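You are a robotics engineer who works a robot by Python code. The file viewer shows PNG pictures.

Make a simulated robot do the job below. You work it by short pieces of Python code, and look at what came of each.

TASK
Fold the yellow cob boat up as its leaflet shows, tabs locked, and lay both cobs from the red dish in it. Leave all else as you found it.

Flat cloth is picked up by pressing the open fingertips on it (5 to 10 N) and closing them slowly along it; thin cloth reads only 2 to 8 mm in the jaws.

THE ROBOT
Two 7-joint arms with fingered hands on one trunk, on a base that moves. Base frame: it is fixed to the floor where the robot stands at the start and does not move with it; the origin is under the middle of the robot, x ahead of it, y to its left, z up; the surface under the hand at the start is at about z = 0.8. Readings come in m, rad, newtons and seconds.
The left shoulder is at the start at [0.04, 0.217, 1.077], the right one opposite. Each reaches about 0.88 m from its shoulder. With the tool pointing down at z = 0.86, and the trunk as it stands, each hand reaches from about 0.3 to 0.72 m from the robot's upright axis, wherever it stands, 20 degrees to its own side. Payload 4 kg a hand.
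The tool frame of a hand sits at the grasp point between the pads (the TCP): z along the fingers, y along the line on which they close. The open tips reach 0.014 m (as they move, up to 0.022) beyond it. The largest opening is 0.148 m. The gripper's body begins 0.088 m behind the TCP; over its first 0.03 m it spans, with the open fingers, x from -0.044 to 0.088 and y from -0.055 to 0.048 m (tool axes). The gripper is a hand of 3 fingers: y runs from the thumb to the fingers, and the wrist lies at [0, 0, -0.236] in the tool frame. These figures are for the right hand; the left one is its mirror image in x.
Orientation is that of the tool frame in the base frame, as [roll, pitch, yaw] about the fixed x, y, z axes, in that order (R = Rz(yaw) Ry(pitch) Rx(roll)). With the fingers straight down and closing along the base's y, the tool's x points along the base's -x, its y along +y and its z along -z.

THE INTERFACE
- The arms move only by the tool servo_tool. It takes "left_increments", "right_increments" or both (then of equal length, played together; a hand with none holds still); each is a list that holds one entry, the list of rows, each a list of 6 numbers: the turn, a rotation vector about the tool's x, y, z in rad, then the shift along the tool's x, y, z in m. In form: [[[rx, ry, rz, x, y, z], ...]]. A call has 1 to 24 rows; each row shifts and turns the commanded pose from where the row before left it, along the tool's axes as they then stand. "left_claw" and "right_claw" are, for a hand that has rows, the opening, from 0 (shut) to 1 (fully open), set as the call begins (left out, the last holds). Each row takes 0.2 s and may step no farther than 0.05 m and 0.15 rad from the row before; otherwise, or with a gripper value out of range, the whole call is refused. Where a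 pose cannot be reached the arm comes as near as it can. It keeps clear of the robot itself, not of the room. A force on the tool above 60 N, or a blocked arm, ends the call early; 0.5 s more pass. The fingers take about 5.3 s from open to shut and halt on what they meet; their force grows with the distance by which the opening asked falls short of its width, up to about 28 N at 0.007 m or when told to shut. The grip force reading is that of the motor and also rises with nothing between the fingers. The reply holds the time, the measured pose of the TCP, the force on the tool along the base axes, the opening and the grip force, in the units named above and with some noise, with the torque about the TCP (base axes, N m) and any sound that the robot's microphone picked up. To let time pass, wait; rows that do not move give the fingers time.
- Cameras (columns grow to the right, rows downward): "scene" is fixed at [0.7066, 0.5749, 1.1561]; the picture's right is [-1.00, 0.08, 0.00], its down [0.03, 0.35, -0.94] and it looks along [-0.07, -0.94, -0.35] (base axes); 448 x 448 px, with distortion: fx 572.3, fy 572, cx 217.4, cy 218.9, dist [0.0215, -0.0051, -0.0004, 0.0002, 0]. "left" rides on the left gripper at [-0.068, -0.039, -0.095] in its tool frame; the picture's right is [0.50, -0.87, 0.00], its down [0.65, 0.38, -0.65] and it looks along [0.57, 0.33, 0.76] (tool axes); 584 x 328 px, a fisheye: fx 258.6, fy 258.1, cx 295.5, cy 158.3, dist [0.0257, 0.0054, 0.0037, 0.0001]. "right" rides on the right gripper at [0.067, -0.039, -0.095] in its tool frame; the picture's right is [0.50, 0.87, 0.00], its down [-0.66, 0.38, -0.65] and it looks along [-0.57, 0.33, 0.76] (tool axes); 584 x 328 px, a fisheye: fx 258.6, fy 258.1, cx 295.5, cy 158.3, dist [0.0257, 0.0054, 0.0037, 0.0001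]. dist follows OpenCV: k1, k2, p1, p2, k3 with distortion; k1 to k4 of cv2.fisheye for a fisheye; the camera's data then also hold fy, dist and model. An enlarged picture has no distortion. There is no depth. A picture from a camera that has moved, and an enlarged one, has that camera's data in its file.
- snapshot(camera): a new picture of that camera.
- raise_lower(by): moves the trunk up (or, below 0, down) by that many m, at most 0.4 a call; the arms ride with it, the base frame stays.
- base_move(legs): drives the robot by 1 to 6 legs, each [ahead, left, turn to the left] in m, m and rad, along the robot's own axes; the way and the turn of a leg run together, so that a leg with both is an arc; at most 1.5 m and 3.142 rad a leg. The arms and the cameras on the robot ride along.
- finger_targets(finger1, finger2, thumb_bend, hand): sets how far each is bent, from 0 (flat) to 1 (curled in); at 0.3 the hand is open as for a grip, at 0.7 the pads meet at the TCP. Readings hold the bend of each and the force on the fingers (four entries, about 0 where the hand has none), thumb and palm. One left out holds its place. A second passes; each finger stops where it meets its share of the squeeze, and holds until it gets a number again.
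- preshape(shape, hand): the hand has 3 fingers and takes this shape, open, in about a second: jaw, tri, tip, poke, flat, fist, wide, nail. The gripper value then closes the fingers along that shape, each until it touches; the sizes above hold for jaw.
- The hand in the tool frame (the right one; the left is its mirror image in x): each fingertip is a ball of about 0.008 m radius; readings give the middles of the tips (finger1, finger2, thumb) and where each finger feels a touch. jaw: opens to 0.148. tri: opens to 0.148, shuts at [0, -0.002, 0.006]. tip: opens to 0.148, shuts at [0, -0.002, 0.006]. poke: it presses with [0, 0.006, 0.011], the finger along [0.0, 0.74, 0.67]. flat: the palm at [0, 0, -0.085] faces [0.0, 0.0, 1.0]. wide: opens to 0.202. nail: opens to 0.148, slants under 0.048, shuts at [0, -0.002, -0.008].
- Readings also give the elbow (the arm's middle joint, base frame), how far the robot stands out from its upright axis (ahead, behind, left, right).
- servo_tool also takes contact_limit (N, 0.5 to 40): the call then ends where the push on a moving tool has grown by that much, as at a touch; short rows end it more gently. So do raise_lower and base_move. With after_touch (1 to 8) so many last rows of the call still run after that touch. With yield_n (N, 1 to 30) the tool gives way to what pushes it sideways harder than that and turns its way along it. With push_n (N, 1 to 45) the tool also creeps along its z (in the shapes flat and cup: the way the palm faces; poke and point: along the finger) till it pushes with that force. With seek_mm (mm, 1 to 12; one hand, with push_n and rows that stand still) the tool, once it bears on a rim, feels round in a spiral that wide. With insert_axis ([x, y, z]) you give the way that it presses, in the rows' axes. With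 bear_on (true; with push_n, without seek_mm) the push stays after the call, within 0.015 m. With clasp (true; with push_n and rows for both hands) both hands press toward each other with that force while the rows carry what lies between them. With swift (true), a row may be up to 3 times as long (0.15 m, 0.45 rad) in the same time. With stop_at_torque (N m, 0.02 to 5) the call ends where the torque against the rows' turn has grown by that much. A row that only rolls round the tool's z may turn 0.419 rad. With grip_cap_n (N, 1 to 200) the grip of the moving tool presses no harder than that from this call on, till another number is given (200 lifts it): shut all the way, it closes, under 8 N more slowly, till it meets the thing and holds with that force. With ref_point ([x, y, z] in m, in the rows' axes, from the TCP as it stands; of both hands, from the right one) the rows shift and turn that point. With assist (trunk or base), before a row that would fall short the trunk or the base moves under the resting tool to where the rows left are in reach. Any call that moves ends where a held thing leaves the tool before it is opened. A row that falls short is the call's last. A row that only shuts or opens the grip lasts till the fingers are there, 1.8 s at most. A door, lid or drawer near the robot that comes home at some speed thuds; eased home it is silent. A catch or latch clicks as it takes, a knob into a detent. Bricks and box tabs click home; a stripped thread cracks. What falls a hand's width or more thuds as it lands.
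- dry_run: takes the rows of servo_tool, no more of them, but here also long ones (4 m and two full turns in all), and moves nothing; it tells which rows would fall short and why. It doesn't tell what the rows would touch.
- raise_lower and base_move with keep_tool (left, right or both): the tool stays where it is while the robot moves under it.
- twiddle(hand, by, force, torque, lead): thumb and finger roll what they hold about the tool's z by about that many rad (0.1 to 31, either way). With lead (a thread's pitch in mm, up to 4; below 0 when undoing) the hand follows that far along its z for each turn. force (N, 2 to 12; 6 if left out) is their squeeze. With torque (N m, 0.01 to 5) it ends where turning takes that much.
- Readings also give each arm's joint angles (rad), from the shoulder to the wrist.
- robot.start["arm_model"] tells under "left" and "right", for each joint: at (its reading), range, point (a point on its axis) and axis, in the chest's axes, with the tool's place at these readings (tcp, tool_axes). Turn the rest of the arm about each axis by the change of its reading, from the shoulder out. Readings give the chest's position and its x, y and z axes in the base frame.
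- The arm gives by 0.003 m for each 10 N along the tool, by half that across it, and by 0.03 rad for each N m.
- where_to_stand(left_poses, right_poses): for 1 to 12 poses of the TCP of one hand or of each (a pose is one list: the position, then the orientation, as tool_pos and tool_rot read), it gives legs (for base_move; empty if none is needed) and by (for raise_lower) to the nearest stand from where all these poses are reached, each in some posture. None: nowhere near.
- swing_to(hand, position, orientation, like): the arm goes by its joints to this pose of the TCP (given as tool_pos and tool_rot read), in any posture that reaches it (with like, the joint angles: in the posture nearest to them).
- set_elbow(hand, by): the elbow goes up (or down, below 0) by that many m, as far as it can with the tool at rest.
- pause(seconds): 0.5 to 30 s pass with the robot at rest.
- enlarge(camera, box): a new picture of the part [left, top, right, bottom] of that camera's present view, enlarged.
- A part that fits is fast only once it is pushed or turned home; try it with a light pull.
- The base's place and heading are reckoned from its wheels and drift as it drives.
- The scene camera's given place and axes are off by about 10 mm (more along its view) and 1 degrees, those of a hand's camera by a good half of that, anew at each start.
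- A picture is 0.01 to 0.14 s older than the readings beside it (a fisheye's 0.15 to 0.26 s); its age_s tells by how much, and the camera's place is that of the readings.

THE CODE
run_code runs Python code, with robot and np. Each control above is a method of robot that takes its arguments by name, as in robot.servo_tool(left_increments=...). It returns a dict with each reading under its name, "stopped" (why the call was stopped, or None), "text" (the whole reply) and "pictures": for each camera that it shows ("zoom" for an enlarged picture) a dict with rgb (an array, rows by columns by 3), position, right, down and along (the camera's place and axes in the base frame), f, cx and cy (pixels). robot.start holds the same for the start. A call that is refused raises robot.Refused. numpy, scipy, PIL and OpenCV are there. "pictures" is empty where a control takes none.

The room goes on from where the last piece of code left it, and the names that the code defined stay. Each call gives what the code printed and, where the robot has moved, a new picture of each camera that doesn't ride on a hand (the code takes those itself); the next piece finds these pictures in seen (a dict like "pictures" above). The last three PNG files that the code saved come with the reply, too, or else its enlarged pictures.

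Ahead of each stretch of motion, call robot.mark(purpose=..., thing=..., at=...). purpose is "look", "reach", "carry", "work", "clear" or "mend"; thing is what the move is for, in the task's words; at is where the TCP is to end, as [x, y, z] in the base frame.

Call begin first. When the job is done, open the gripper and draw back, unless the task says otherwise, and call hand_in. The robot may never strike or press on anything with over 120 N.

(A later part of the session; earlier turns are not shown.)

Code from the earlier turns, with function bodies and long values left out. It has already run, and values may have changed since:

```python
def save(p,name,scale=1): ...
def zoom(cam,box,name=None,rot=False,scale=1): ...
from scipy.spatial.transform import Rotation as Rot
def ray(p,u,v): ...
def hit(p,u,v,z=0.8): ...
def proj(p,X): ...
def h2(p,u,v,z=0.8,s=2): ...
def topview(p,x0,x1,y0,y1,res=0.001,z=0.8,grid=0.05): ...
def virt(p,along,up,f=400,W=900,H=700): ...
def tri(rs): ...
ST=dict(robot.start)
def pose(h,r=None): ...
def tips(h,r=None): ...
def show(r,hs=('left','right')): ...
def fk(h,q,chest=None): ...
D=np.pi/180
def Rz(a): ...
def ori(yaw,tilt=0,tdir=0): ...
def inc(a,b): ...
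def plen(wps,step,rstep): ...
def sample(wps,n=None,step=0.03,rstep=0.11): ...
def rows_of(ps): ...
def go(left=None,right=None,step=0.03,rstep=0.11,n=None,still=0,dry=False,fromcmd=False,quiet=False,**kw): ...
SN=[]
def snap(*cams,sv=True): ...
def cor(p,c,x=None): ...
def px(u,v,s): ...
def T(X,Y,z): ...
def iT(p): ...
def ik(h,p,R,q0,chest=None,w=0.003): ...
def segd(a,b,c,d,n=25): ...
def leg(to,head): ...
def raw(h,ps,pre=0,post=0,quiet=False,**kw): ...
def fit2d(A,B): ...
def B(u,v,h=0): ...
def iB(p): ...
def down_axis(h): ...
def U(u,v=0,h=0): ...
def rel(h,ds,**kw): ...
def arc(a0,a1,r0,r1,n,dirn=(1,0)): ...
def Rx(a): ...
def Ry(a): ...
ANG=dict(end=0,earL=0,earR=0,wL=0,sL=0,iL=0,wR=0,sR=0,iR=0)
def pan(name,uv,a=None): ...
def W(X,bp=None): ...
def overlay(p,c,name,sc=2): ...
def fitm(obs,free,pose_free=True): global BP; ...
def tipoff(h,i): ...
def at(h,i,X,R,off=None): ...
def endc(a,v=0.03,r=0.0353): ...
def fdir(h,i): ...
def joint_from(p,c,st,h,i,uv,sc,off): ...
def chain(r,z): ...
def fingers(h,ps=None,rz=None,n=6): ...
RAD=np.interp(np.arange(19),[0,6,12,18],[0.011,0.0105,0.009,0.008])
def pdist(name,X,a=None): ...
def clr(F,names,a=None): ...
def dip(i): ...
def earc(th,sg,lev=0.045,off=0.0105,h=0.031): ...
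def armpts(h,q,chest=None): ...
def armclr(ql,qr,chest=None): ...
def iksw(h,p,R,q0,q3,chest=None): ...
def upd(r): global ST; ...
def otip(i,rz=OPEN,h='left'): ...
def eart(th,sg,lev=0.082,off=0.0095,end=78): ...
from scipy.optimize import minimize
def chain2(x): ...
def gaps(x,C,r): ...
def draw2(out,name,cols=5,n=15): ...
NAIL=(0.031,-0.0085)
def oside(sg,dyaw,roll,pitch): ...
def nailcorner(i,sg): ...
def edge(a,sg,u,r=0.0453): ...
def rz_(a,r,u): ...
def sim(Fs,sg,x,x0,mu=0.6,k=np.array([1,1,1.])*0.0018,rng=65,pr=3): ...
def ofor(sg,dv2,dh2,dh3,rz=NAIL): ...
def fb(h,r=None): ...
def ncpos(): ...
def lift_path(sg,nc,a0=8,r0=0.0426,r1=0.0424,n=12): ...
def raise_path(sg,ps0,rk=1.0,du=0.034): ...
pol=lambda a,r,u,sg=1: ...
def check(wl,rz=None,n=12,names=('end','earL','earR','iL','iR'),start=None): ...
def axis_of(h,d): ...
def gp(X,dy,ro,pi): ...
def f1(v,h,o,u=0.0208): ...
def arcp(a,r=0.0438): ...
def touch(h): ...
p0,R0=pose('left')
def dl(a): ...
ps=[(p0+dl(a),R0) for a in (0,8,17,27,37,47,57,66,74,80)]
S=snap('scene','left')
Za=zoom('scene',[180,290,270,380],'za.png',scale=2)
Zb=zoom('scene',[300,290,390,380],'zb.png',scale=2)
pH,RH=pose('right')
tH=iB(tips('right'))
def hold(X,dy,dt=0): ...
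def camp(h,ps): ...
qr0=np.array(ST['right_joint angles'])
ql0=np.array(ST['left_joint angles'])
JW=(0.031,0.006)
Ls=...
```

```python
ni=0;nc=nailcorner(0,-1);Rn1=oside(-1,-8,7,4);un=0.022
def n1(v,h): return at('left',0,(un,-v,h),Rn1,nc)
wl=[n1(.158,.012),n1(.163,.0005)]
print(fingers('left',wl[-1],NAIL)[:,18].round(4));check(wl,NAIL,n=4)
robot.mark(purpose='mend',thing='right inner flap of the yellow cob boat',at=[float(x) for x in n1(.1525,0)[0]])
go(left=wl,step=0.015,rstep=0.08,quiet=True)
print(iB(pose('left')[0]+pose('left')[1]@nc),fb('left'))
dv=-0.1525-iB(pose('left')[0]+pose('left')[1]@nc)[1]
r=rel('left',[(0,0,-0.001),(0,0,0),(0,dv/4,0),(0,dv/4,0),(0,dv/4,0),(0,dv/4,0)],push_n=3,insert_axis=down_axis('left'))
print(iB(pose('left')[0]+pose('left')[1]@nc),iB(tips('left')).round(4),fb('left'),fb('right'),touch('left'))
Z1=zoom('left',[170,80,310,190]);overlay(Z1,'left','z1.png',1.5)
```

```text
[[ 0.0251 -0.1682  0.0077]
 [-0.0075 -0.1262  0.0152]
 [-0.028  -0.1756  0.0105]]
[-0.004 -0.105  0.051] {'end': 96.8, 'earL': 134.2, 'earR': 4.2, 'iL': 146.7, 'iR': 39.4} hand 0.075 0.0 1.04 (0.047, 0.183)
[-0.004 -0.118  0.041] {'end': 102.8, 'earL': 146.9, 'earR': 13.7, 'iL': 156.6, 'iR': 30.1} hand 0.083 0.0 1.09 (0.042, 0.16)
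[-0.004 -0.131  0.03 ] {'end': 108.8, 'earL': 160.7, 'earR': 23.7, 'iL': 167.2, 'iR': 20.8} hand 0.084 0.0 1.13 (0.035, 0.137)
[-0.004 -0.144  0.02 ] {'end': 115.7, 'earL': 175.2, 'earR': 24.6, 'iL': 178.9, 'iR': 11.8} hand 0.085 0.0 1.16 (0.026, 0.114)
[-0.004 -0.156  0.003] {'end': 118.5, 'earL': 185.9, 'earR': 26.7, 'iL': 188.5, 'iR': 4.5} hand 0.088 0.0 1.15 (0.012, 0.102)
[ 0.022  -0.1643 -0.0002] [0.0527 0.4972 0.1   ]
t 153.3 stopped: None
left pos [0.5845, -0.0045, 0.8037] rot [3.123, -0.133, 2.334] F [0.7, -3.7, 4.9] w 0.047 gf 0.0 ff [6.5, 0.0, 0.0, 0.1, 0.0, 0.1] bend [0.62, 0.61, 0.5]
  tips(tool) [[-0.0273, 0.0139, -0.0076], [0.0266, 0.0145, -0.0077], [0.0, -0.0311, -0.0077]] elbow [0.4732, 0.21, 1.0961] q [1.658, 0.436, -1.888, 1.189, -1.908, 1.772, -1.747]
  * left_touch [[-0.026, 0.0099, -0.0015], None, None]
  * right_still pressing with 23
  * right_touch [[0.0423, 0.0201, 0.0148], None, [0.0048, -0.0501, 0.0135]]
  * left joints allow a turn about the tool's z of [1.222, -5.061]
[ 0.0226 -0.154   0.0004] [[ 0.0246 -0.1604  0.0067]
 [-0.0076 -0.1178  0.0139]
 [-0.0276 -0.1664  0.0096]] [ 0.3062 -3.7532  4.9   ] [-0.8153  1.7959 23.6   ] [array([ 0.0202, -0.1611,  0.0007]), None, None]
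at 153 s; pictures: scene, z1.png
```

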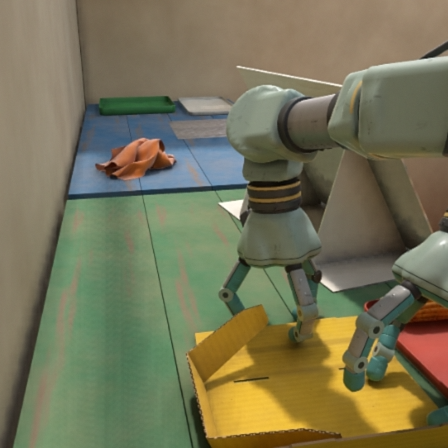

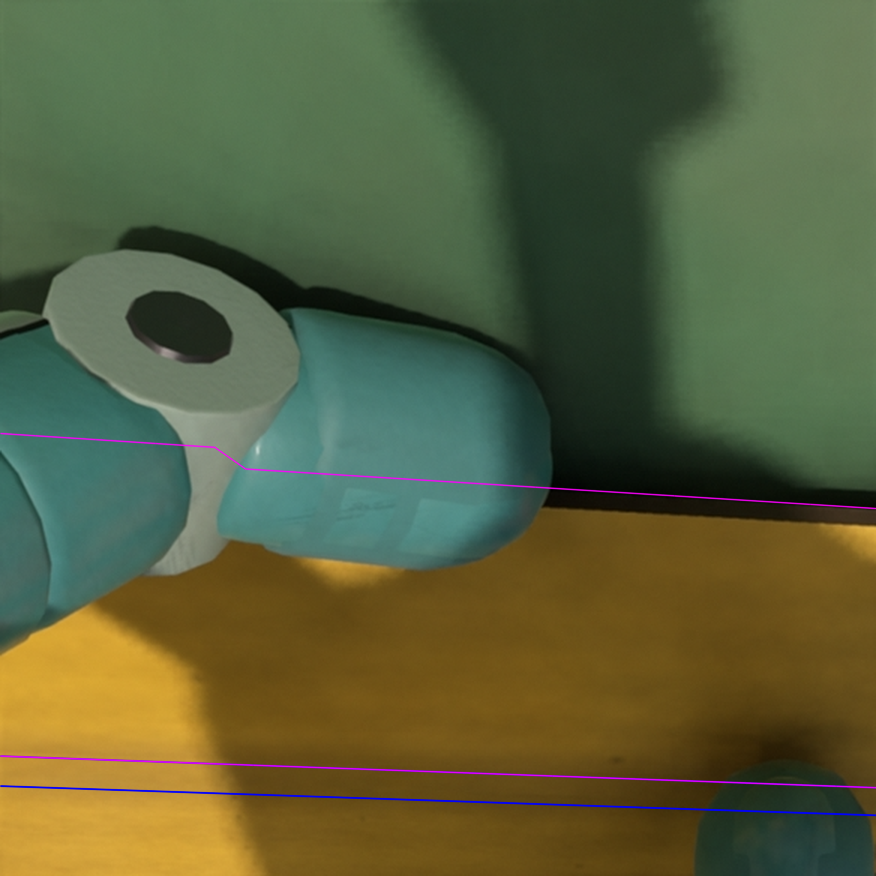

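```python
r=rel('left',[(0,0.0015,0.001),(0,0.001,0),(0,0,0)],push_n=6,insert_axis=axis_of('left',U(0,1,0)))
print(iB(pose('left')[0]+pose('left')[1]@nc),iB(tips('left')).round(4),fb('left'),fb('right'),touch('left'))
Z1=zoom('left',[170,80,310,190]);overlay(Z1,'left','z1.png',1.5)
```

```text
t 154.5 stopped: None
left pos [0.5836, -0.0034, 0.8033] rot [3.124, -0.136, 2.328] F [-1.0, -8.0, 4.3] w 0.0482 gf 0.1 ff [8.4, 0.0, 0.0, 0.0, 0.0, 0.0] bend [0.61, 0.61, 0.5]
  tips(tool) [[-0.0291, 0.0147, -0.0083], [0.0266, 0.0145, -0.0077], [0.0, -0.0311, -0.0077]] elbow [0.4704, 0.2109, 1.0961] q [1.66, 0.442, -1.89, 1.197, -1.908, 1.772, -1.749]
  * left_touch [[-0.0252, 0.0147, -0.0031], None, None]
  * right_still pressing with 23
  * right_touch [[0.0427, 0.0198, 0.0149], None, [0.0051, -0.0501, 0.014]]
  * left joints allow a turn about the tool's z of [1.222, -5.061]
[ 0.0217 -0.1529 -0.0001] [[ 0.0255 -0.1604  0.0066]
 [-0.0082 -0.1166  0.0136]
 [-0.0285 -0.1651  0.0092]] [-1.8375 -7.8501  4.3   ] [-0.5367  3.4759 23.3   ] [array([ 0.0228, -0.1567,  0.002 ]), None, None]
at 154 s; pictures: scene, z1.png
```

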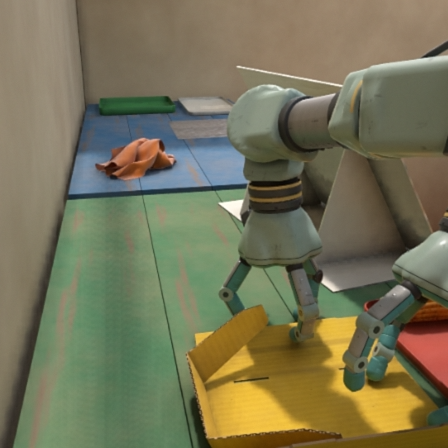

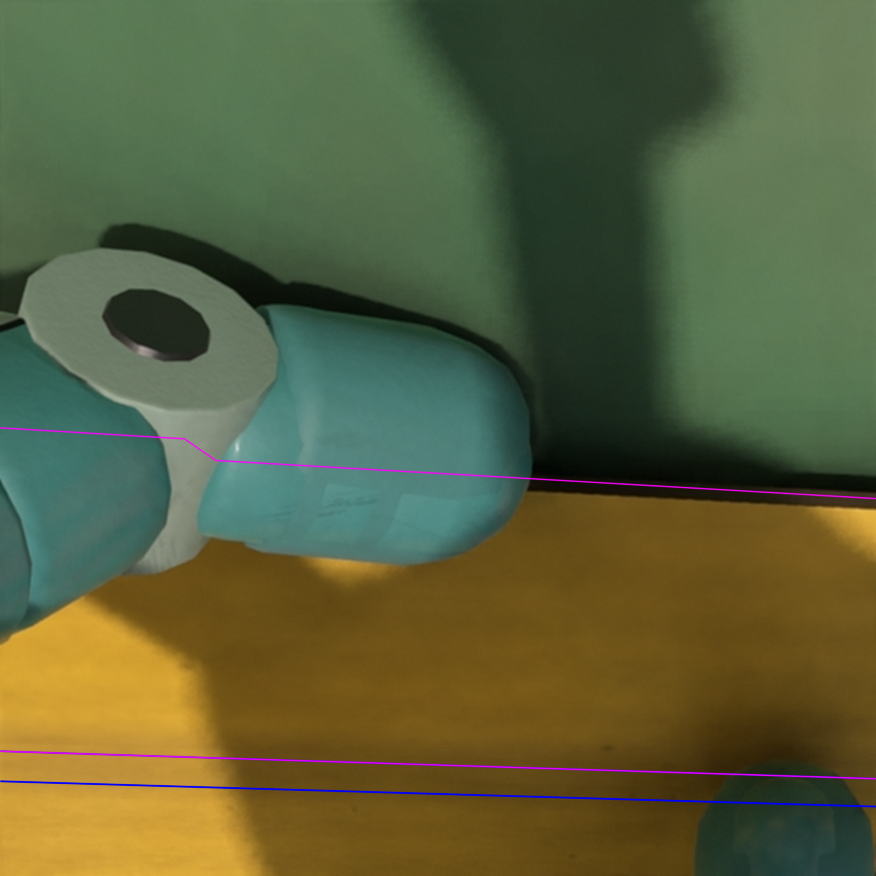

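```python
p0,R0=pose('left');Lc=0.0877
def dl(t):
    L=Lc+np.interp(t,[0,5,15,25,35,45,55],[0,0.0005,0.0002,-0.0022,-0.0065,-0.011,-0.014])
    return U(0,Lc-L*np.cos(t*D),L*np.sin(t*D)+0.0015*min(1,t/5))
ps=[(p0+dl(a),R0) for a in (0,5,13,22,31,39,47,54)]
check(ps[1:],NAIL,n=6)
robot.mark(purpose='work',thing='right side wall of the yellow cob boat',at=[float(x) for x in ps[-1][0]])
r=raw('left',ps)
print(iB(tips('left')).round(4),fb('left'),fb('right'),touch('left'))
S=snap('scene','left')
```

```text
[-0.004 -0.145  0.002] {'end': 113.7, 'earL': 175.9, 'earR': 30.0, 'iL': 177.9, 'iR': -4.0} hand 0.082 0.0 1.2 (0.023, 0.106)
[-0.004 -0.145  0.016] {'end': 115.4, 'earL': 177.3, 'earR': 26.6, 'iL': 179.5, 'iR': 8.8} hand 0.084 0.0 1.2 (0.027, 0.105)
[-0.004 -0.141  0.029] {'end': 115.2, 'earL': 175.6, 'earR': 25.5, 'iL': 178.9, 'iR': 21.7} hand 0.084 0.0 1.22 (0.033, 0.106)
[-0.004 -0.134  0.04 ] {'end': 112.4, 'earL': 171.0, 'earR': 26.6, 'iL': 175.7, 'iR': 33.5} hand 0.085 0.0 1.25 (0.041, 0.11)
[-0.004 -0.124  0.05 ] {'end': 107.8, 'earL': 164.3, 'earR': 17.9, 'iL': 169.8, 'iR': 43.5} hand 0.085 0.0 1.28 (0.05, 0.115)
[-0.004 -0.113  0.057] {'end': 102.2, 'earL': 156.3, 'earR': 9.0, 'iL': 161.7, 'iR': 51.5} hand 0.076 0.0 1.32 (0.06, 0.123)
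[-0.004 -0.101  0.063] {'end': 96.7, 'earL': 147.7, 'earR': 5.2, 'iL': 152.5, 'iR': 58.3} hand 0.066 0.0 1.35 (0.064, 0.131)
t 156.5 stopped: None
left pos [0.5786, 0.0433, 0.8629] rot [3.124, -0.138, 2.337] F [1.5, -1.1, 1.0] w 0.0475 gf 0.1 ff [2.0, 0.1, 0.1, 0.0, 0.0, 0.0] bend [0.62, 0.61, 0.5]
  tips(tool) [[-0.0255, 0.0168, -0.0079], [0.0266, 0.0145, -0.0077], [0.0, -0.0311, -0.0077]] elbow [0.4692, 0.2628, 1.1371] q [1.796, 0.569, -1.915, 1.351, -1.892, 1.861, -1.773]
  * left_touch [[-0.0203, 0.0187, 0.0012], None, None]
  * right_still pressing with 23
  * right_touch [[0.0426, 0.019, 0.0151], None, [0.0052, -0.0494, 0.0138]]
  * left joints allow a turn about the tool's z of [1.222, -5.236]
[[ 0.025  -0.109   0.0663]
 [-0.0085 -0.0696  0.0732]
 [-0.0284 -0.1183  0.0688]] [ 1.3757 -1.2519  1.    ] [-1.5641  1.3725 23.2   ] [array([ 0.0227, -0.1027,  0.058 ]), None, None]
snap 43
at 157 s; pictures: scene, scene.png, left.png
```

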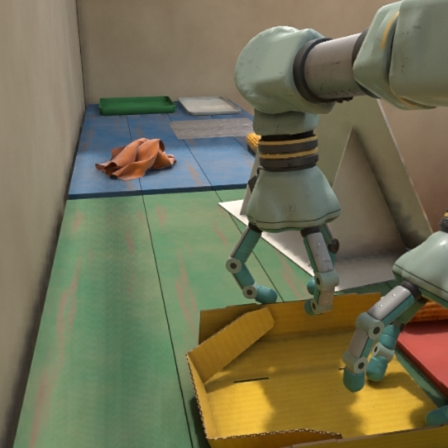

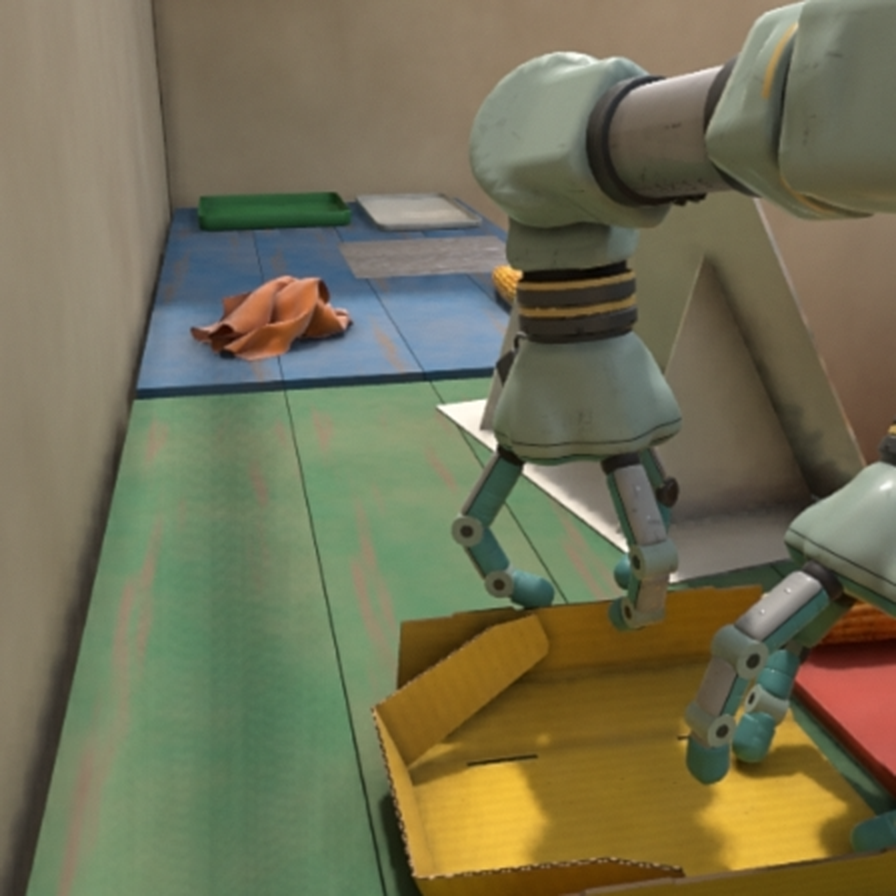

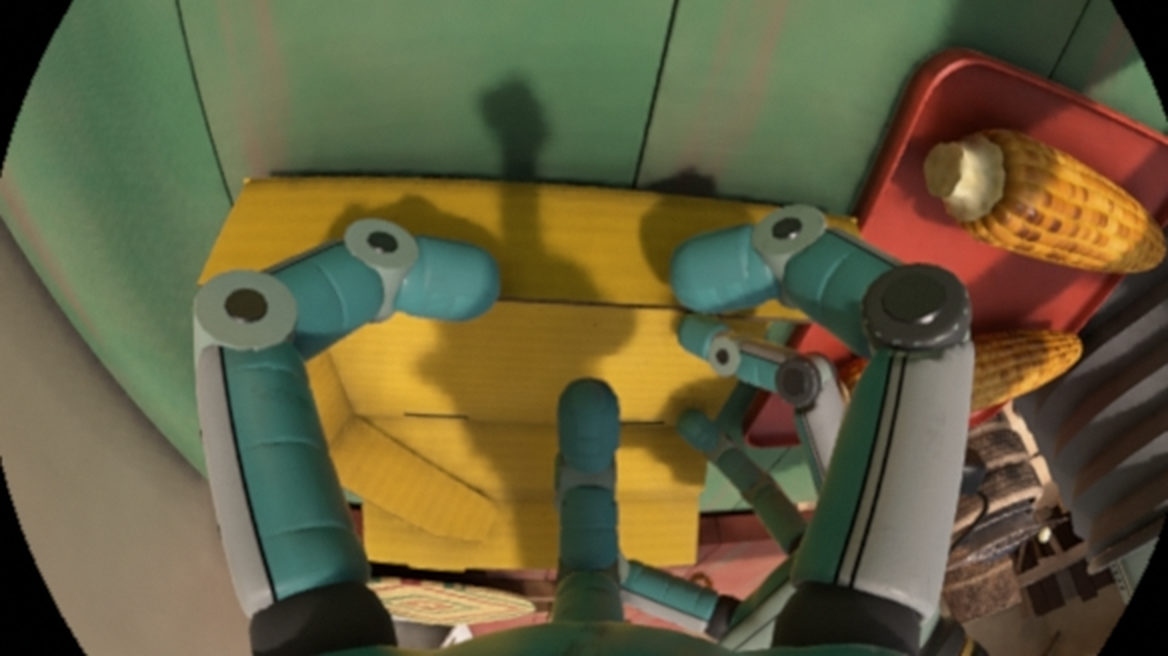

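```python
def sim(Fs,sg,x,x0,mu=0.3,k=np.array([1,1,1.])*0.0021,pr=3):
    x=np.array(x,float);x0=np.array(x0,float);KC=4000.;N=None;out=[];r=np.tile(RAD,3)
    for n,F in enumerate(Fs):
        X=F.reshape(-1,3);C=np.c_[sg*X[:,1],X[:,2]];C[np.abs(X[:,0])>0.112]=1
        def E(y):
            g,sa,Pn=gaps(y,C,r)
            e=0.5*(k*(y-x0)**2).sum()*D+0.5*KC*(np.minimum(g,0)**2).sum()+0.5*KC*(np.minimum(Pn[1:,1]+0.00075,0)**2).sum()+0.5*0.1*D*(max(y[0]-91.5,0)**2+max(y[1]-110,0)**2+max(y[2]-110,0)**2)
            if N is not None: e+=(mu*N*np.sqrt((sa-sp)**2+0.0002**2)).sum()
            return e*1000
        for it in range(12):
            y=minimize(E,x,method='L-BFGS-B',bounds=[(v-1.5,v+1.5) for v in x]).x;dd=np.abs(y-x).max();x=y
            if dd<1.4: break
        g,sp,Pn=gaps(x,C,r);N=-KC*np.minimum(g,0);x0=np.maximum(x0,0.53*(x-11));out.append((x.copy(),C,Pn))
        if pr and (n%pr==0 or n==len(Fs)-1): print(n,np.round(x),'sum',round(x.sum()),[(int(i//19),int(i%19),round(float(N[i]),1),int(sp[i]*1000)) for i in np.where(N>0.05)[0]])
    return out,x0
p0,R0=pose('left');X0=iB(p0+R0@nc);print(X0)
def n2(X,o): return at('left',0,X,oside(-1,*o),nc)
def th(v,h,o,u=-0.0285): return at('left',2,(u,-v,h),oside(-1,*o),otip(2,NAIL))
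catch=[n2(X0+[0,0,-0.002],(-3,12,-16))]
print(fingers('left',catch[0],NAIL)[:,18].round(4))
rais=[th(.105,.047,(7,12,-14)),th(.097,.046,(6,12,-4)),th(.085,.049,(3,13,0)),th(.0715,.052,(3,15,0))]
PS=sample(catch+rais,50,step=0.01,rstep=0.2);Fs=[fingers('left',p,NAIL) for p in PS]
for mu in(0.1,0.8):
    out,x0=sim(Fs,-1,[15,40,40],[6,15,15],mu=mu,pr=5);print(x0)
draw2(out,'d.png',n=10)
check(catch+rais,NAIL,n=10,names=('end','earR'))
```

```text
[ 0.0218 -0.1057  0.0595]
[[ 0.022  -0.1118  0.0647]
 [-0.0087 -0.0677  0.0656]
 [-0.0294 -0.1145  0.0494]]
0 [18. 40. 38.] sum 95 [(0, 18, 0.8, 91), (2, 18, 0.7, 80)]
5 [38. 27. 24.] sum 89 [(2, 18, 1.2, 66)]
10 [45. 25. 22.] sum 93 [(2, 18, 1.4, 60)]
15 [51. 24. 20.] sum 95 [(2, 18, 1.6, 56)]
20 [56. 22. 18.] sum 97 [(2, 18, 1.8, 53)]
25 [62. 22. 17.] sum 100 [(2, 18, 1.9, 51)]
30 [67. 21. 16.] sum 104 [(2, 18, 2.1, 50)]
35 [72. 20. 15.] sum 108 [(2, 18, 2.2, 49)]
40 [78. 21. 15.] sum 114 [(2, 18, 2.1, 48)]
45 [83. 21. 15.] sum 119 [(2, 18, 2.2, 48)]
50 [88. 21. 15.] sum 124 [(2, 18, 2.4, 48)]
[40.6626 15.1957 15.    ]
0 [18. 40. 38.] sum 95 [(0, 18, 0.8, 91), (2, 18, 0.7, 80)]
5 [22. 42. 39.] sum 102 [(2, 18, 2.1, 75)]
10 [20. 49. 43.] sum 112 [(2, 18, 2.3, 75)]
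15 [21. 53. 46.] sum 119 [(2, 18, 2.4, 74)]
20 [21. 56. 48.] sum 126 [(2, 18, 2.4, 74)]
25 [24. 59. 50.] sum 133 [(2, 18, 2.4, 74)]
30 [28. 60. 51.] sum 139 [(2, 18, 2.4, 74)]
35 [31. 61. 52.] sum 145 [(2, 18, 2.4, 74)]
40 [36. 62. 53.] sum 150 [(2, 18, 2.3, 75)]
45 [40. 63. 53.] sum 155 [(0, 18, 0.1, 72), (2, 18, 2.1, 75)]
50 [45. 63. 53.] sum 160 [(0, 18, 0.7, 72), (2, 18, 1.6, 75)]
[17.8417 27.5168 22.1184]
[-0.004 -0.098  0.062] {'end': 94.2, 'earR': 2.8} hand 0.064 0.0 1.36 (0.061, 0.133)
[-0.004 -0.098  0.059] {'end': 95.8, 'earR': 3.1} hand 0.063 0.0 1.43 (0.056, 0.115)
[-0.004 -0.097  0.057] {'end': 97.5, 'earR': 3.5} hand 0.062 0.0 1.5 (0.052, 0.097)
[-0.003 -0.097  0.055] {'end': 99.4, 'earR': 3.9} hand 0.061 0.0 1.57 (0.047, 0.081)
[-0.003 -0.096  0.052] {'end': 101.5, 'earR': 4.4} hand 0.061 0.0 1.63 (0.036, 0.065)
[-0.002 -0.095  0.051] {'end': 101.5, 'earR': 2.5} hand 0.06 0.0 1.63 (0.035, 0.066)
[-0.    -0.092  0.049] {'end': 100.9, 'earR': 0.3} hand 0.061 0.0 1.62 (0.037, 0.071)
[ 0.    -0.089  0.047] {'end': 97.4, 'earR': -3.6} hand 0.06 0.0 1.58 (0.042, 0.081)
[ 0.    -0.085  0.044] {'end': 91.8, 'earR': -8.2} hand 0.057 0.0 1.51 (0.044, 0.097)
[-0.    -0.075  0.043] {'end': 83.7, 'earR': -9.0} hand 0.05 0.0 1.45 (0.043, 0.115)
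[-0.001 -0.056  0.047] {'end': 76.2, 'earR': 4.3} hand 0.037 0.0 1.45 (0.036, 0.127)
at 157 s; pictures: d.png
```

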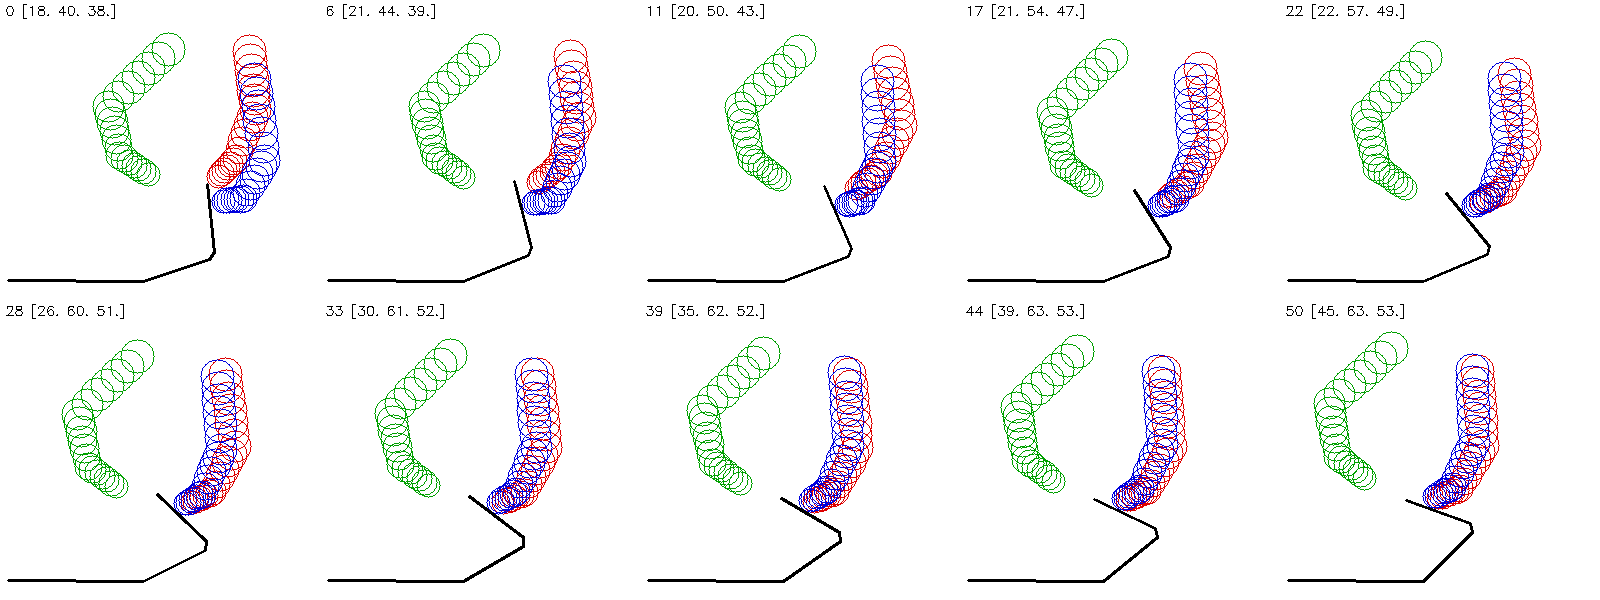

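```python
rais=[th(.1095,.047,(5,12,-15)),th(.1105,.036,(5,12,-10)),th(.112,.024,(3,12,-4)),th(.099,.033,(0,12,0)),th(.0875,.0415,(0,13,0)),th(.0735,.047,(0,14,0))]
PS=sample(catch+rais,50,step=0.01,rstep=0.2);Fs=[fingers('left',p,NAIL) for p in PS]
for mu in(0.1,1.0):
    out,x0=sim(Fs,-1,[15,40,40],[6,15,15],mu=mu,pr=8);print(x0)
assert out[-1][0][0]>80
robot.mark(purpose='work',thing='right side wall of the yellow cob boat',at=[float(x) for x in rais[-1][0]])
r=raw('left',sample([pose('left')]+catch,4)+rais[:3])
print(iB(tips('left')).round(4),fb('left'),fb('right'),touch('left'))
S=snap('scene','left')
```

```text
0 [18. 40. 38.] sum 95 [(0, 18, 0.8, 91), (2, 18, 0.7, 80)]
8 [40. 24. 21.] sum 84 [(2, 18, 1.2, 60)]
16 [38. 20. 17.] sum 74 [(2, 18, 1.2, 52)]
24 [38. 18. 15.] sum 71 [(2, 18, 1.0, 48)]
32 [54. 16. 15.] sum 85 [(0, 18, 0.8, 45), (2, 18, 0.8, 45)]
40 [69. 17. 15.] sum 101 [(0, 18, 0.9, 44), (2, 18, 0.9, 44)]
48 [85. 17. 15.] sum 117 [(0, 18, 1.1, 45), (2, 18, 1.1, 45)]
50 [88. 18. 15.] sum 121 [(0, 18, 1.1, 45), (2, 18, 1.1, 45)]
[40.8785 15.1957 15.    ]
0 [18. 40. 38.] sum 95 [(0, 18, 0.8, 91), (2, 18, 0.7, 80)]
8 [13. 49. 44.] sum 106 [(2, 18, 2.3, 76)]
16 [-0. 56. 51.] sum 107 [(2, 18, 2.8, 75)]
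24 [ 0. 60. 55.] sum 116 [(2, 18, 3.5, 69)]
32 [12. 69. 57.] sum 138 [(0, 18, 1.6, 69), (2, 18, 1.6, 69)]
40 [26. 70. 57.] sum 153 [(0, 18, 1.4, 69), (2, 18, 1.4, 69)]
48 [41. 70. 57.] sum 167 [(0, 18, 1.3, 70), (2, 18, 1.3, 70)]
50 [45. 69. 56.] sum 170 [(0, 18, 1.3, 70), (2, 18, 1.3, 70)]
[17.8566 31.343  24.6824]
Traceback (most recent call last):
  File "code84", line 5, in <module>
    assert out[-1][0][0]>80
           ^^^^^^^^^^^^^^^^
AssertionError
at 157 s; pictures: none, as the robot has not moved
```

```python
st=[th(.1095,.047,(5,12,-15)),th(.106,.043,(6,12,-12))]
robot.mark(purpose='work',thing='right side wall of the yellow cob boat',at=[float(x) for x in rais[-1][0]])
r=raw('left',sample([pose('left')]+catch,4)+st)
print(iB(tips('left')).round(4),fb('left'),fb('right'),touch('left'))
S=snap('scene','left','right')
```

```text
t 158.3 stopped: None
left pos [0.5827, 0.0482, 0.8454] rot [2.864, -0.098, 2.128] F [-0.2, -3.4, 1.3] w 0.0475 gf 0.0 ff [0.0, 0.0, 0.0, 0.0, 3.1, 0.0] bend [0.61, 0.61, 0.5]
  tips(tool) [[-0.0266, 0.0154, -0.0081], [0.0266, 0.0145, -0.0077], [0.0006, -0.0318, -0.0081]] elbow [0.4651, 0.2571, 1.149] q [1.841, 0.543, -2.025, 1.576, -2.098, 1.768, -1.686]
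  * left_touch [None, None, [0.0044, -0.0274, -0.0003]]
  * right_still pressing with 23
  * right_touch [[0.0418, 0.0191, 0.0149], None, [0.0057, -0.0488, 0.0149]]
  * left joints allow a turn about the tool's z of [1.396, -5.061]
[[ 0.0237 -0.1133  0.0535]
 [-0.0001 -0.066   0.0581]
 [-0.0295 -0.1077  0.0433]] [-0.5572 -3.36    1.3   ] [-1.1301  0.7231 24.    ] [None, None, array([-0.0257, -0.1009,  0.0374])]
snap 44
at 158 s; pictures: scene, scene.png, left.png, right.png
```

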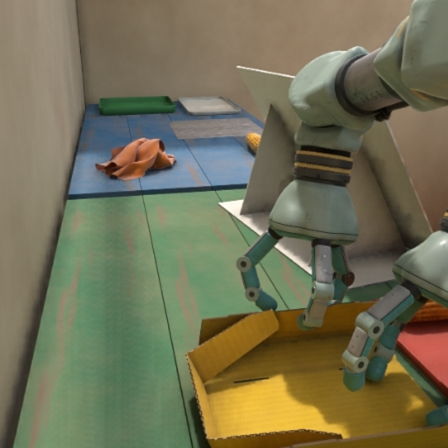

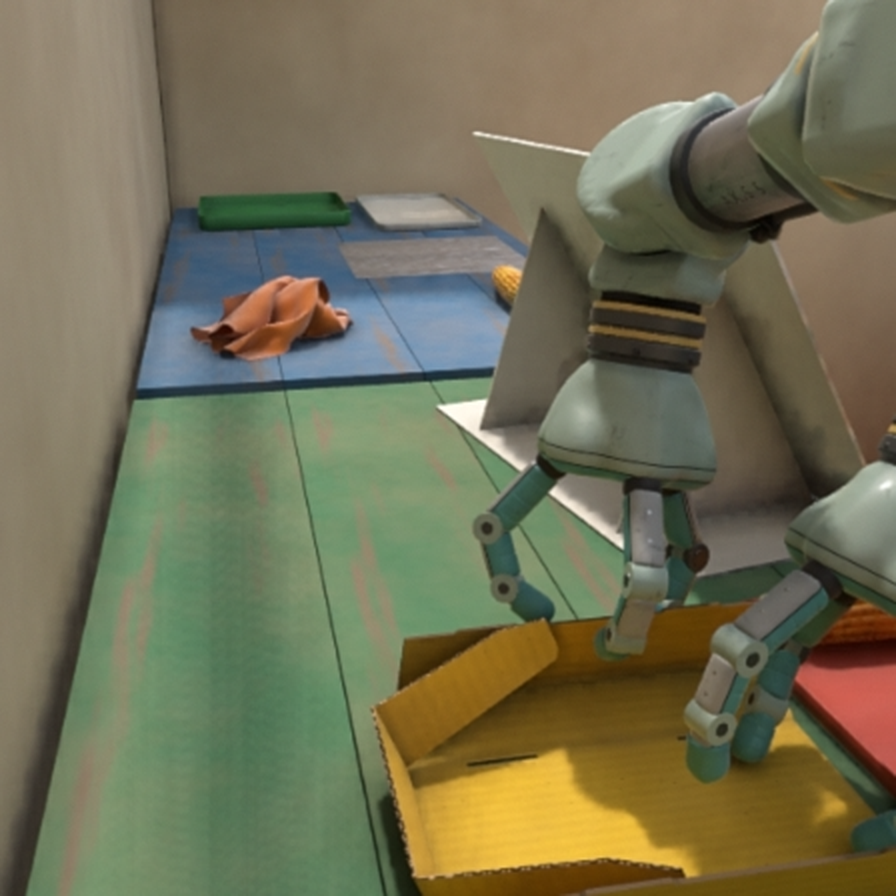

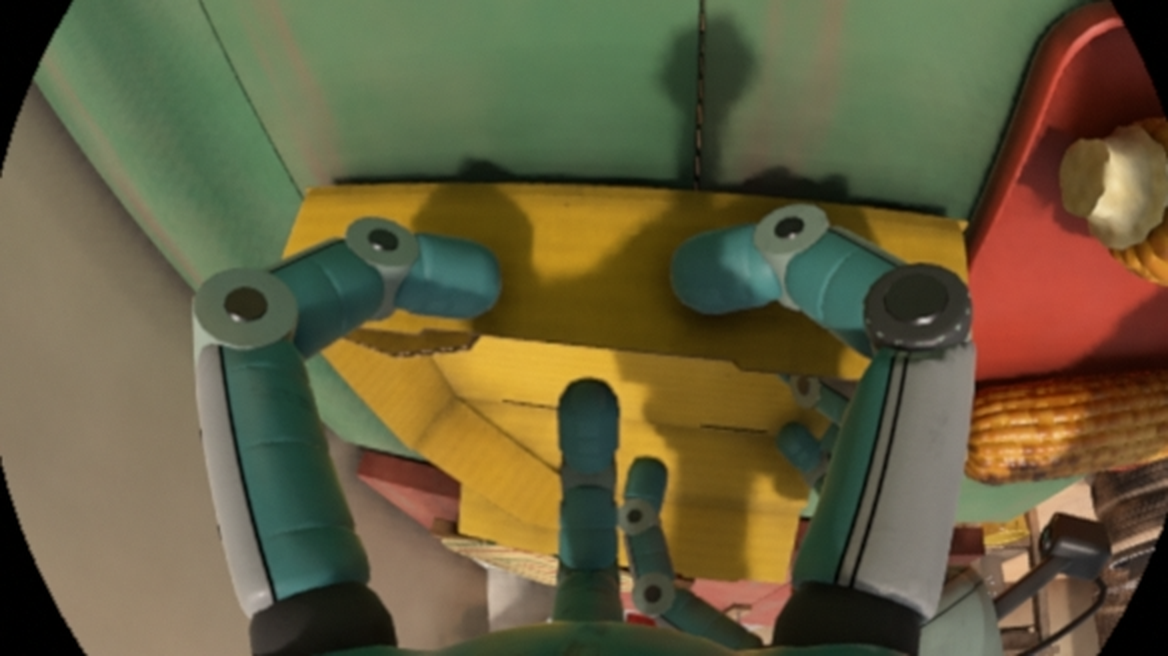

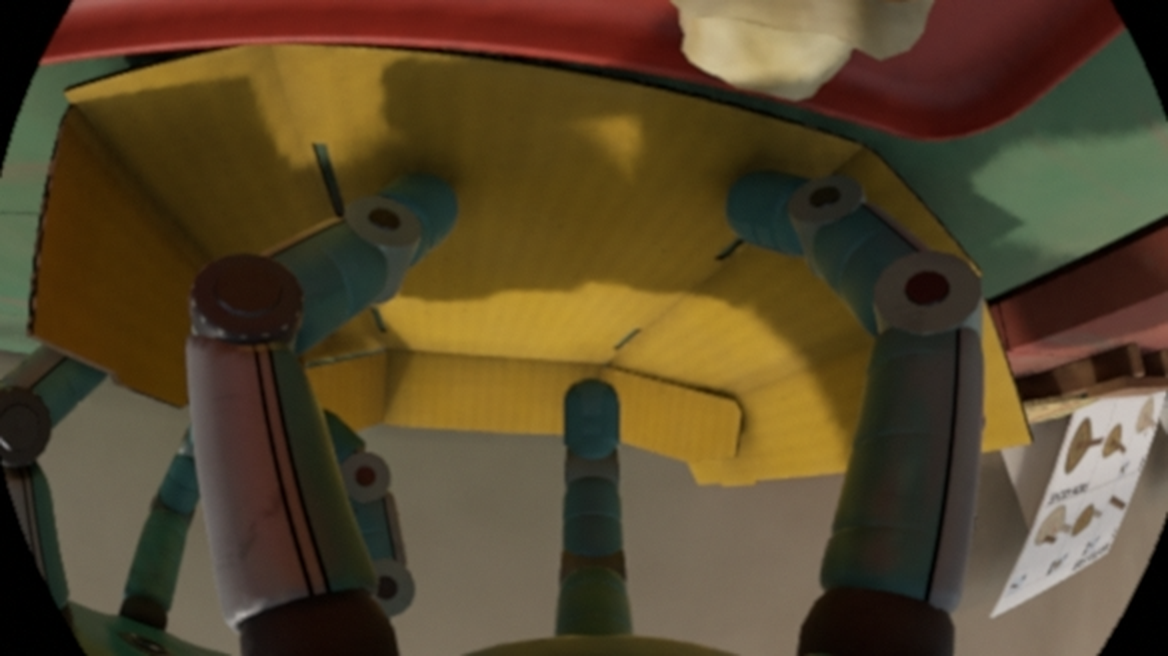

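```python
def law(pk):
    pk=np.maximum(pk,11.);x0=0.53*(pk-11);return x0,(0.072+0.0004*(pk-11))/(pk-x0)
def sim(Fs,sg,x,pk,mu=0.3,pr=3):
    x=np.array(x,float);pk=np.array(pk,float);KC=4000.;N=None;out=[];r=np.tile(RAD,len(Fs[0]))
    for n,F in enumerate(Fs):
        X=F.reshape(-1,3);C=np.c_[sg*X[:,1],X[:,2]];C[np.abs(X[:,0])>0.112]=1;x0,k=law(pk)
        def E(y):
            g,sa,Pn=gaps(y,C,r)
            e=0.5*(k*(y-x0)**2).sum()*D+0.5*KC*(np.minimum(g,0)**2).sum()+0.5*KC*(np.minimum(Pn[1:3,1]+0.00075,0)**2).sum()+0.5*0.1*D*(max(y[0]-91.5,0)**2+max(y[1]-110,0)**2+max(y[2]-110,0)**2)
            if N is not None: e+=(mu*N*np.sqrt((sa-sp)**2+0.0002**2)).sum()
            return e*1000
        for it in range(12):
            y=minimize(E,x,method='L-BFGS-B',bounds=[(v-1.5,v+1.5) for v in x]).x;dd=np.abs(y-x).max();x=y
            if dd<1.4: break
        g,sp,Pn=gaps(x,C,r);N=-KC*np.minimum(g,0);pk=np.maximum(pk,x);out.append((x.copy(),C,Pn))
        if pr and (n%pr==0 or n==len(Fs)-1): print(n,np.round(x),'sum',round(x.sum()),'edge',Pn[-1].round(3),[(int(i//19),int(i%19),round(float(N[i]),1),int(sp[i]*1000)) for i in np.where(N>0.05)[0]])
    return out,pk
S=SN[44]
fitm([('right',S['right'],2,(66,92),'wR',[(-.1065,-.1075)]),('right',S['right'],2,(32,336),'iR',[(-.1005,-.1555)]),('right',S['right'],2,(318,144),'base',[(-.075,-.0593)]),('right',S['right'],2,(862,146),'base',[(-.1065,.0645)]),('scene',S['scene'],2,(403,640),'iR',[(.1005,-.1555)]),('scene',S['scene'],2,(468,762),'base',[(.075,-.0593)]),('scene',S['scene'],2,(537,756),'base',[(.0383,-.0593)]),('left',S['left'],2,(310,188),'wR',[(.1065,-.1075)]),('left',S['left'],2,(965,221),'wR',[(-.1065,-.1075)]),('left',S['left'],2,(503,401),'base',[(.075,.0593)]),('left',S['left'],2,(766,432),'base',[(-.075,.0593)])],['wR','sR','iR'])
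rais=[th(.117,.031,(4,11,-7)),th(.1225,.018,(2,10,-3)),th(.113,.022,(2,11,-1)),th(.101,.033,(2,12,0)),th(.089,.042,(2,13,0)),th(.075,.048,(2,14,0))]
PS=sample([pose('left')]+rais,60,step=0.01,rstep=0.2);Fs=[fingers('left',p,NAIL) for p in PS]
for mu in(0.2,0.45,0.9):
    out,pk=sim(Fs,-1,[10,50,50],[20,50,50],mu=mu,pr=8);print(pk)
draw2(out,'d.png',n=10)
```

```text
BP [0.5845 0.0862 0.8012] 6.35 {'end': 67.5, 'earL': 68.1, 'earR': 61, 'wL': 42.3, 'sL': 13, 'iL': 14, 'wR': 16.0, 'sR': 764.0, 'iR': -670.8} res mm [0.9 0.6 0.8 3.2 0.9 2.1 0.6 4.  1.4 2.1 0.9]
0 [21. 46. 42.] sum 108 edge [0.094 0.06 ] [(2, 18, 2.8, 71)]
8 [18. 42. 38.] sum 98 edge [0.103 0.059] [(2, 18, 3.4, 65)]
16 [19. 31. 27.] sum 77 edge [0.119 0.059] [(2, 18, 2.4, 58)]
24 [18. 27. 24.] sum 68 edge [0.126 0.056] [(2, 18, 1.9, 55)]
32 [36. 24. 21.] sum 80 edge [0.11  0.071] [(2, 18, 2.1, 48)]
40 [51. 22. 21.] sum 94 edge [0.091 0.081] [(2, 18, 2.3, 46)]
48 [65. 23. 21.] sum 108 edge [0.07  0.085] [(2, 18, 2.2, 45)]
56 [79. 23. 21.] sum 122 edge [0.049 0.083] [(2, 18, 2.3, 45)]
60 [85. 24. 21.] sum 130 edge [0.039 0.081] [(2, 18, 2.2, 46)]
[85.1286 50.     50.    ]
0 [21. 46. 42.] sum 108 edge [0.094 0.06 ] [(2, 18, 2.8, 71)]
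8 [11. 46. 43.] sum 100 edge [0.103 0.054] [(2, 18, 3.5, 70)]
16 [10. 41. 36.] sum 87 edge [0.113 0.054] [(2, 18, 4.1, 63)]
24 [17. 27. 24.] sum 68 edge [0.126 0.056] [(2, 18, 2.6, 55)]
32 [36. 23. 21.] sum 80 edge [0.11  0.071] [(2, 18, 2.2, 48)]
40 [51. 21. 21.] sum 93 edge [0.092 0.081] [(2, 18, 2.6, 46)]
48 [65. 22. 21.] sum 108 edge [0.07  0.085] [(2, 18, 2.3, 45)]
56 [79. 23. 21.] sum 122 edge [0.049 0.083] [(2, 18, 2.3, 45)]
60 [85. 25. 21.] sum 130 edge [0.039 0.08 ] [(2, 18, 2.0, 46)]
[85.1523 50.     50.    ]
0 [21. 46. 42.] sum 108 edge [0.094 0.06 ] [(2, 18, 2.8, 71)]
8 [10. 46. 43.] sum 100 edge [0.103 0.054] [(2, 18, 3.5, 71)]
16 [ 1. 46. 43.] sum 90 edge [0.111 0.047] [(2, 18, 4.0, 70)]
24 [-0. 46. 43.] sum 88 edge [0.113 0.045] [(2, 18, 5.6, 65)]
32 [ 4. 65. 47.] sum 116 edge [0.091 0.046] [(2, 18, 5.2, 65)]
40 [16. 73. 47.] sum 135 edge [0.077 0.046] [(0, 18, 0.1, 63), (2, 18, 4.2, 65)]
48 [28. 76. 46.] sum 149 edge [0.065 0.046] [(0, 18, 0.7, 64), (2, 18, 3.0, 66)]
56 [40. 76. 46.] sum 162 edge [0.055 0.045] [(0, 18, 1.5, 65), (2, 18, 2.0, 67)]
60 [47. 75. 46.] sum 167 edge [0.05  0.045] [(0, 18, 1.7, 66), (2, 18, 1.6, 67)]
[46.5372 75.8699 50.    ]
at 158 s; pictures: d.png
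```

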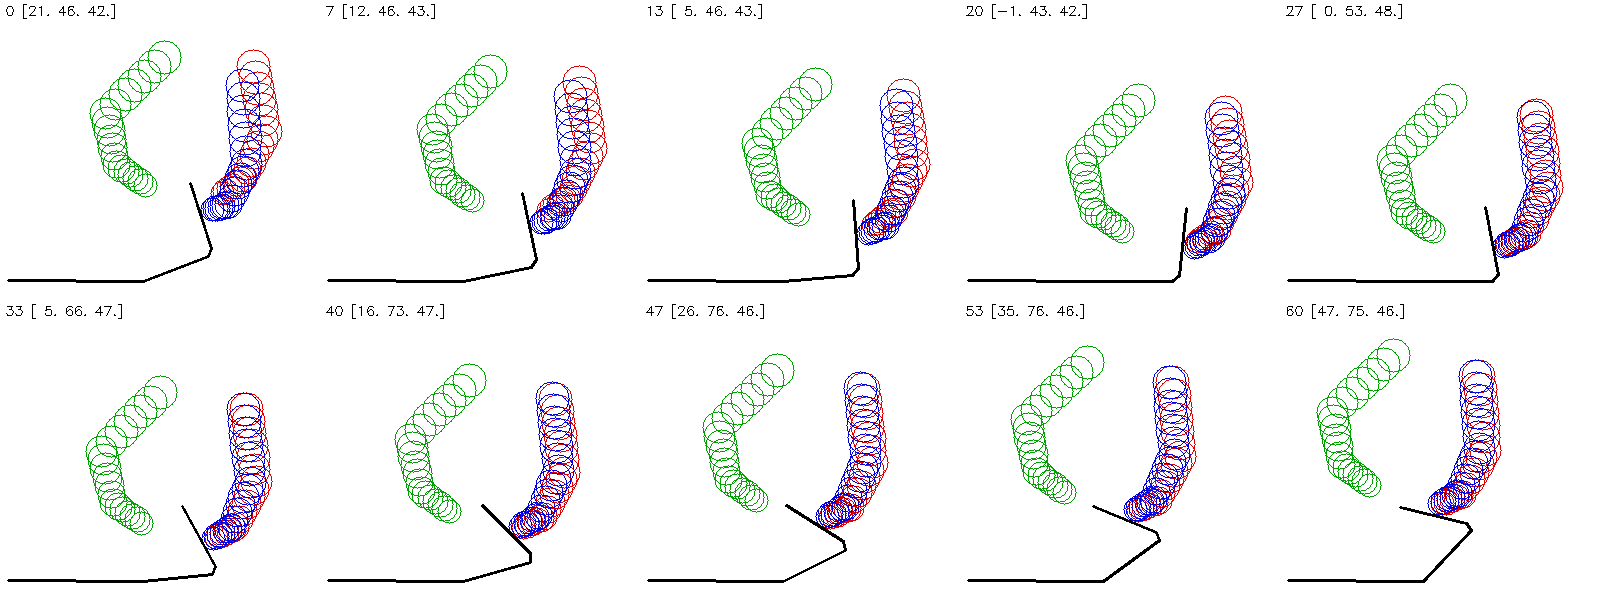

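```python
ANG.update(sR=44,iR=49)
rais=[th(.118,.032,(4,11,-8)),th(.126,.019,(2,10,-4)),th(.125,.014,(2,10,-3)),th(.116,.018,(2,11,-1)),th(.107,.027,(2,11,0)),th(.097,.036,(2,12,0)),th(.086,.0435,(2,13,0)),th(.0735,.048,(2,14,0))]
robot.mark(purpose='work',thing='right side wall of the yellow cob boat',at=[float(x) for x in rais[-1][0]])
r=raw('left',[pose('left')]+rais)
print(iB(tips('left')).round(4),fb('left'),fb('right'),touch('left'),touch('right'))
S=snap('scene','left','right')
```

```text
t 160.4 stopped: None
left pos [0.5774, 0.0836, 0.8463] rot [3.029, -0.216, 2.183] F [-1.1, -7.5, 2.9] w 0.0476 gf 0.1 ff [0.1, 0.1, 0.0, 0.0, 18.1, 0.0] bend [0.61, 0.61, 0.49]
  tips(tool) [[-0.027, 0.0153, -0.0081], [0.0266, 0.0145, -0.0077], [0.0006, -0.0318, -0.0081]] elbow [0.4672, 0.2755, 1.1466] q [1.833, 0.59, -2.037, 1.445, -1.944, 1.852, -1.881]
  * left_touch [None, None, [0.0041, -0.0279, -0.0011]]
  * right_still pressing with 23
  * right_touch [[0.0427, 0.0195, 0.0143], None, [0.0048, -0.0484, 0.0141]]
  * left joints allow a turn about the tool's z of [1.047, -5.236]
[[ 0.0236 -0.0764  0.0489]
 [-0.0023 -0.0308  0.0599]
 [-0.031  -0.0743  0.0496]] [-1.9228 -7.3323  2.9   ] [ 0.8177  2.8269 23.7   ] [None, None, array([-0.0292, -0.0678,  0.044 ])] [array([-0.0832,  0.0434,  0.0011]), None, array([-0.0644, -0.0321,  0.0011])]
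snap 45
at 160 s; pictures: scene, scene.png, left.png, right.png
```

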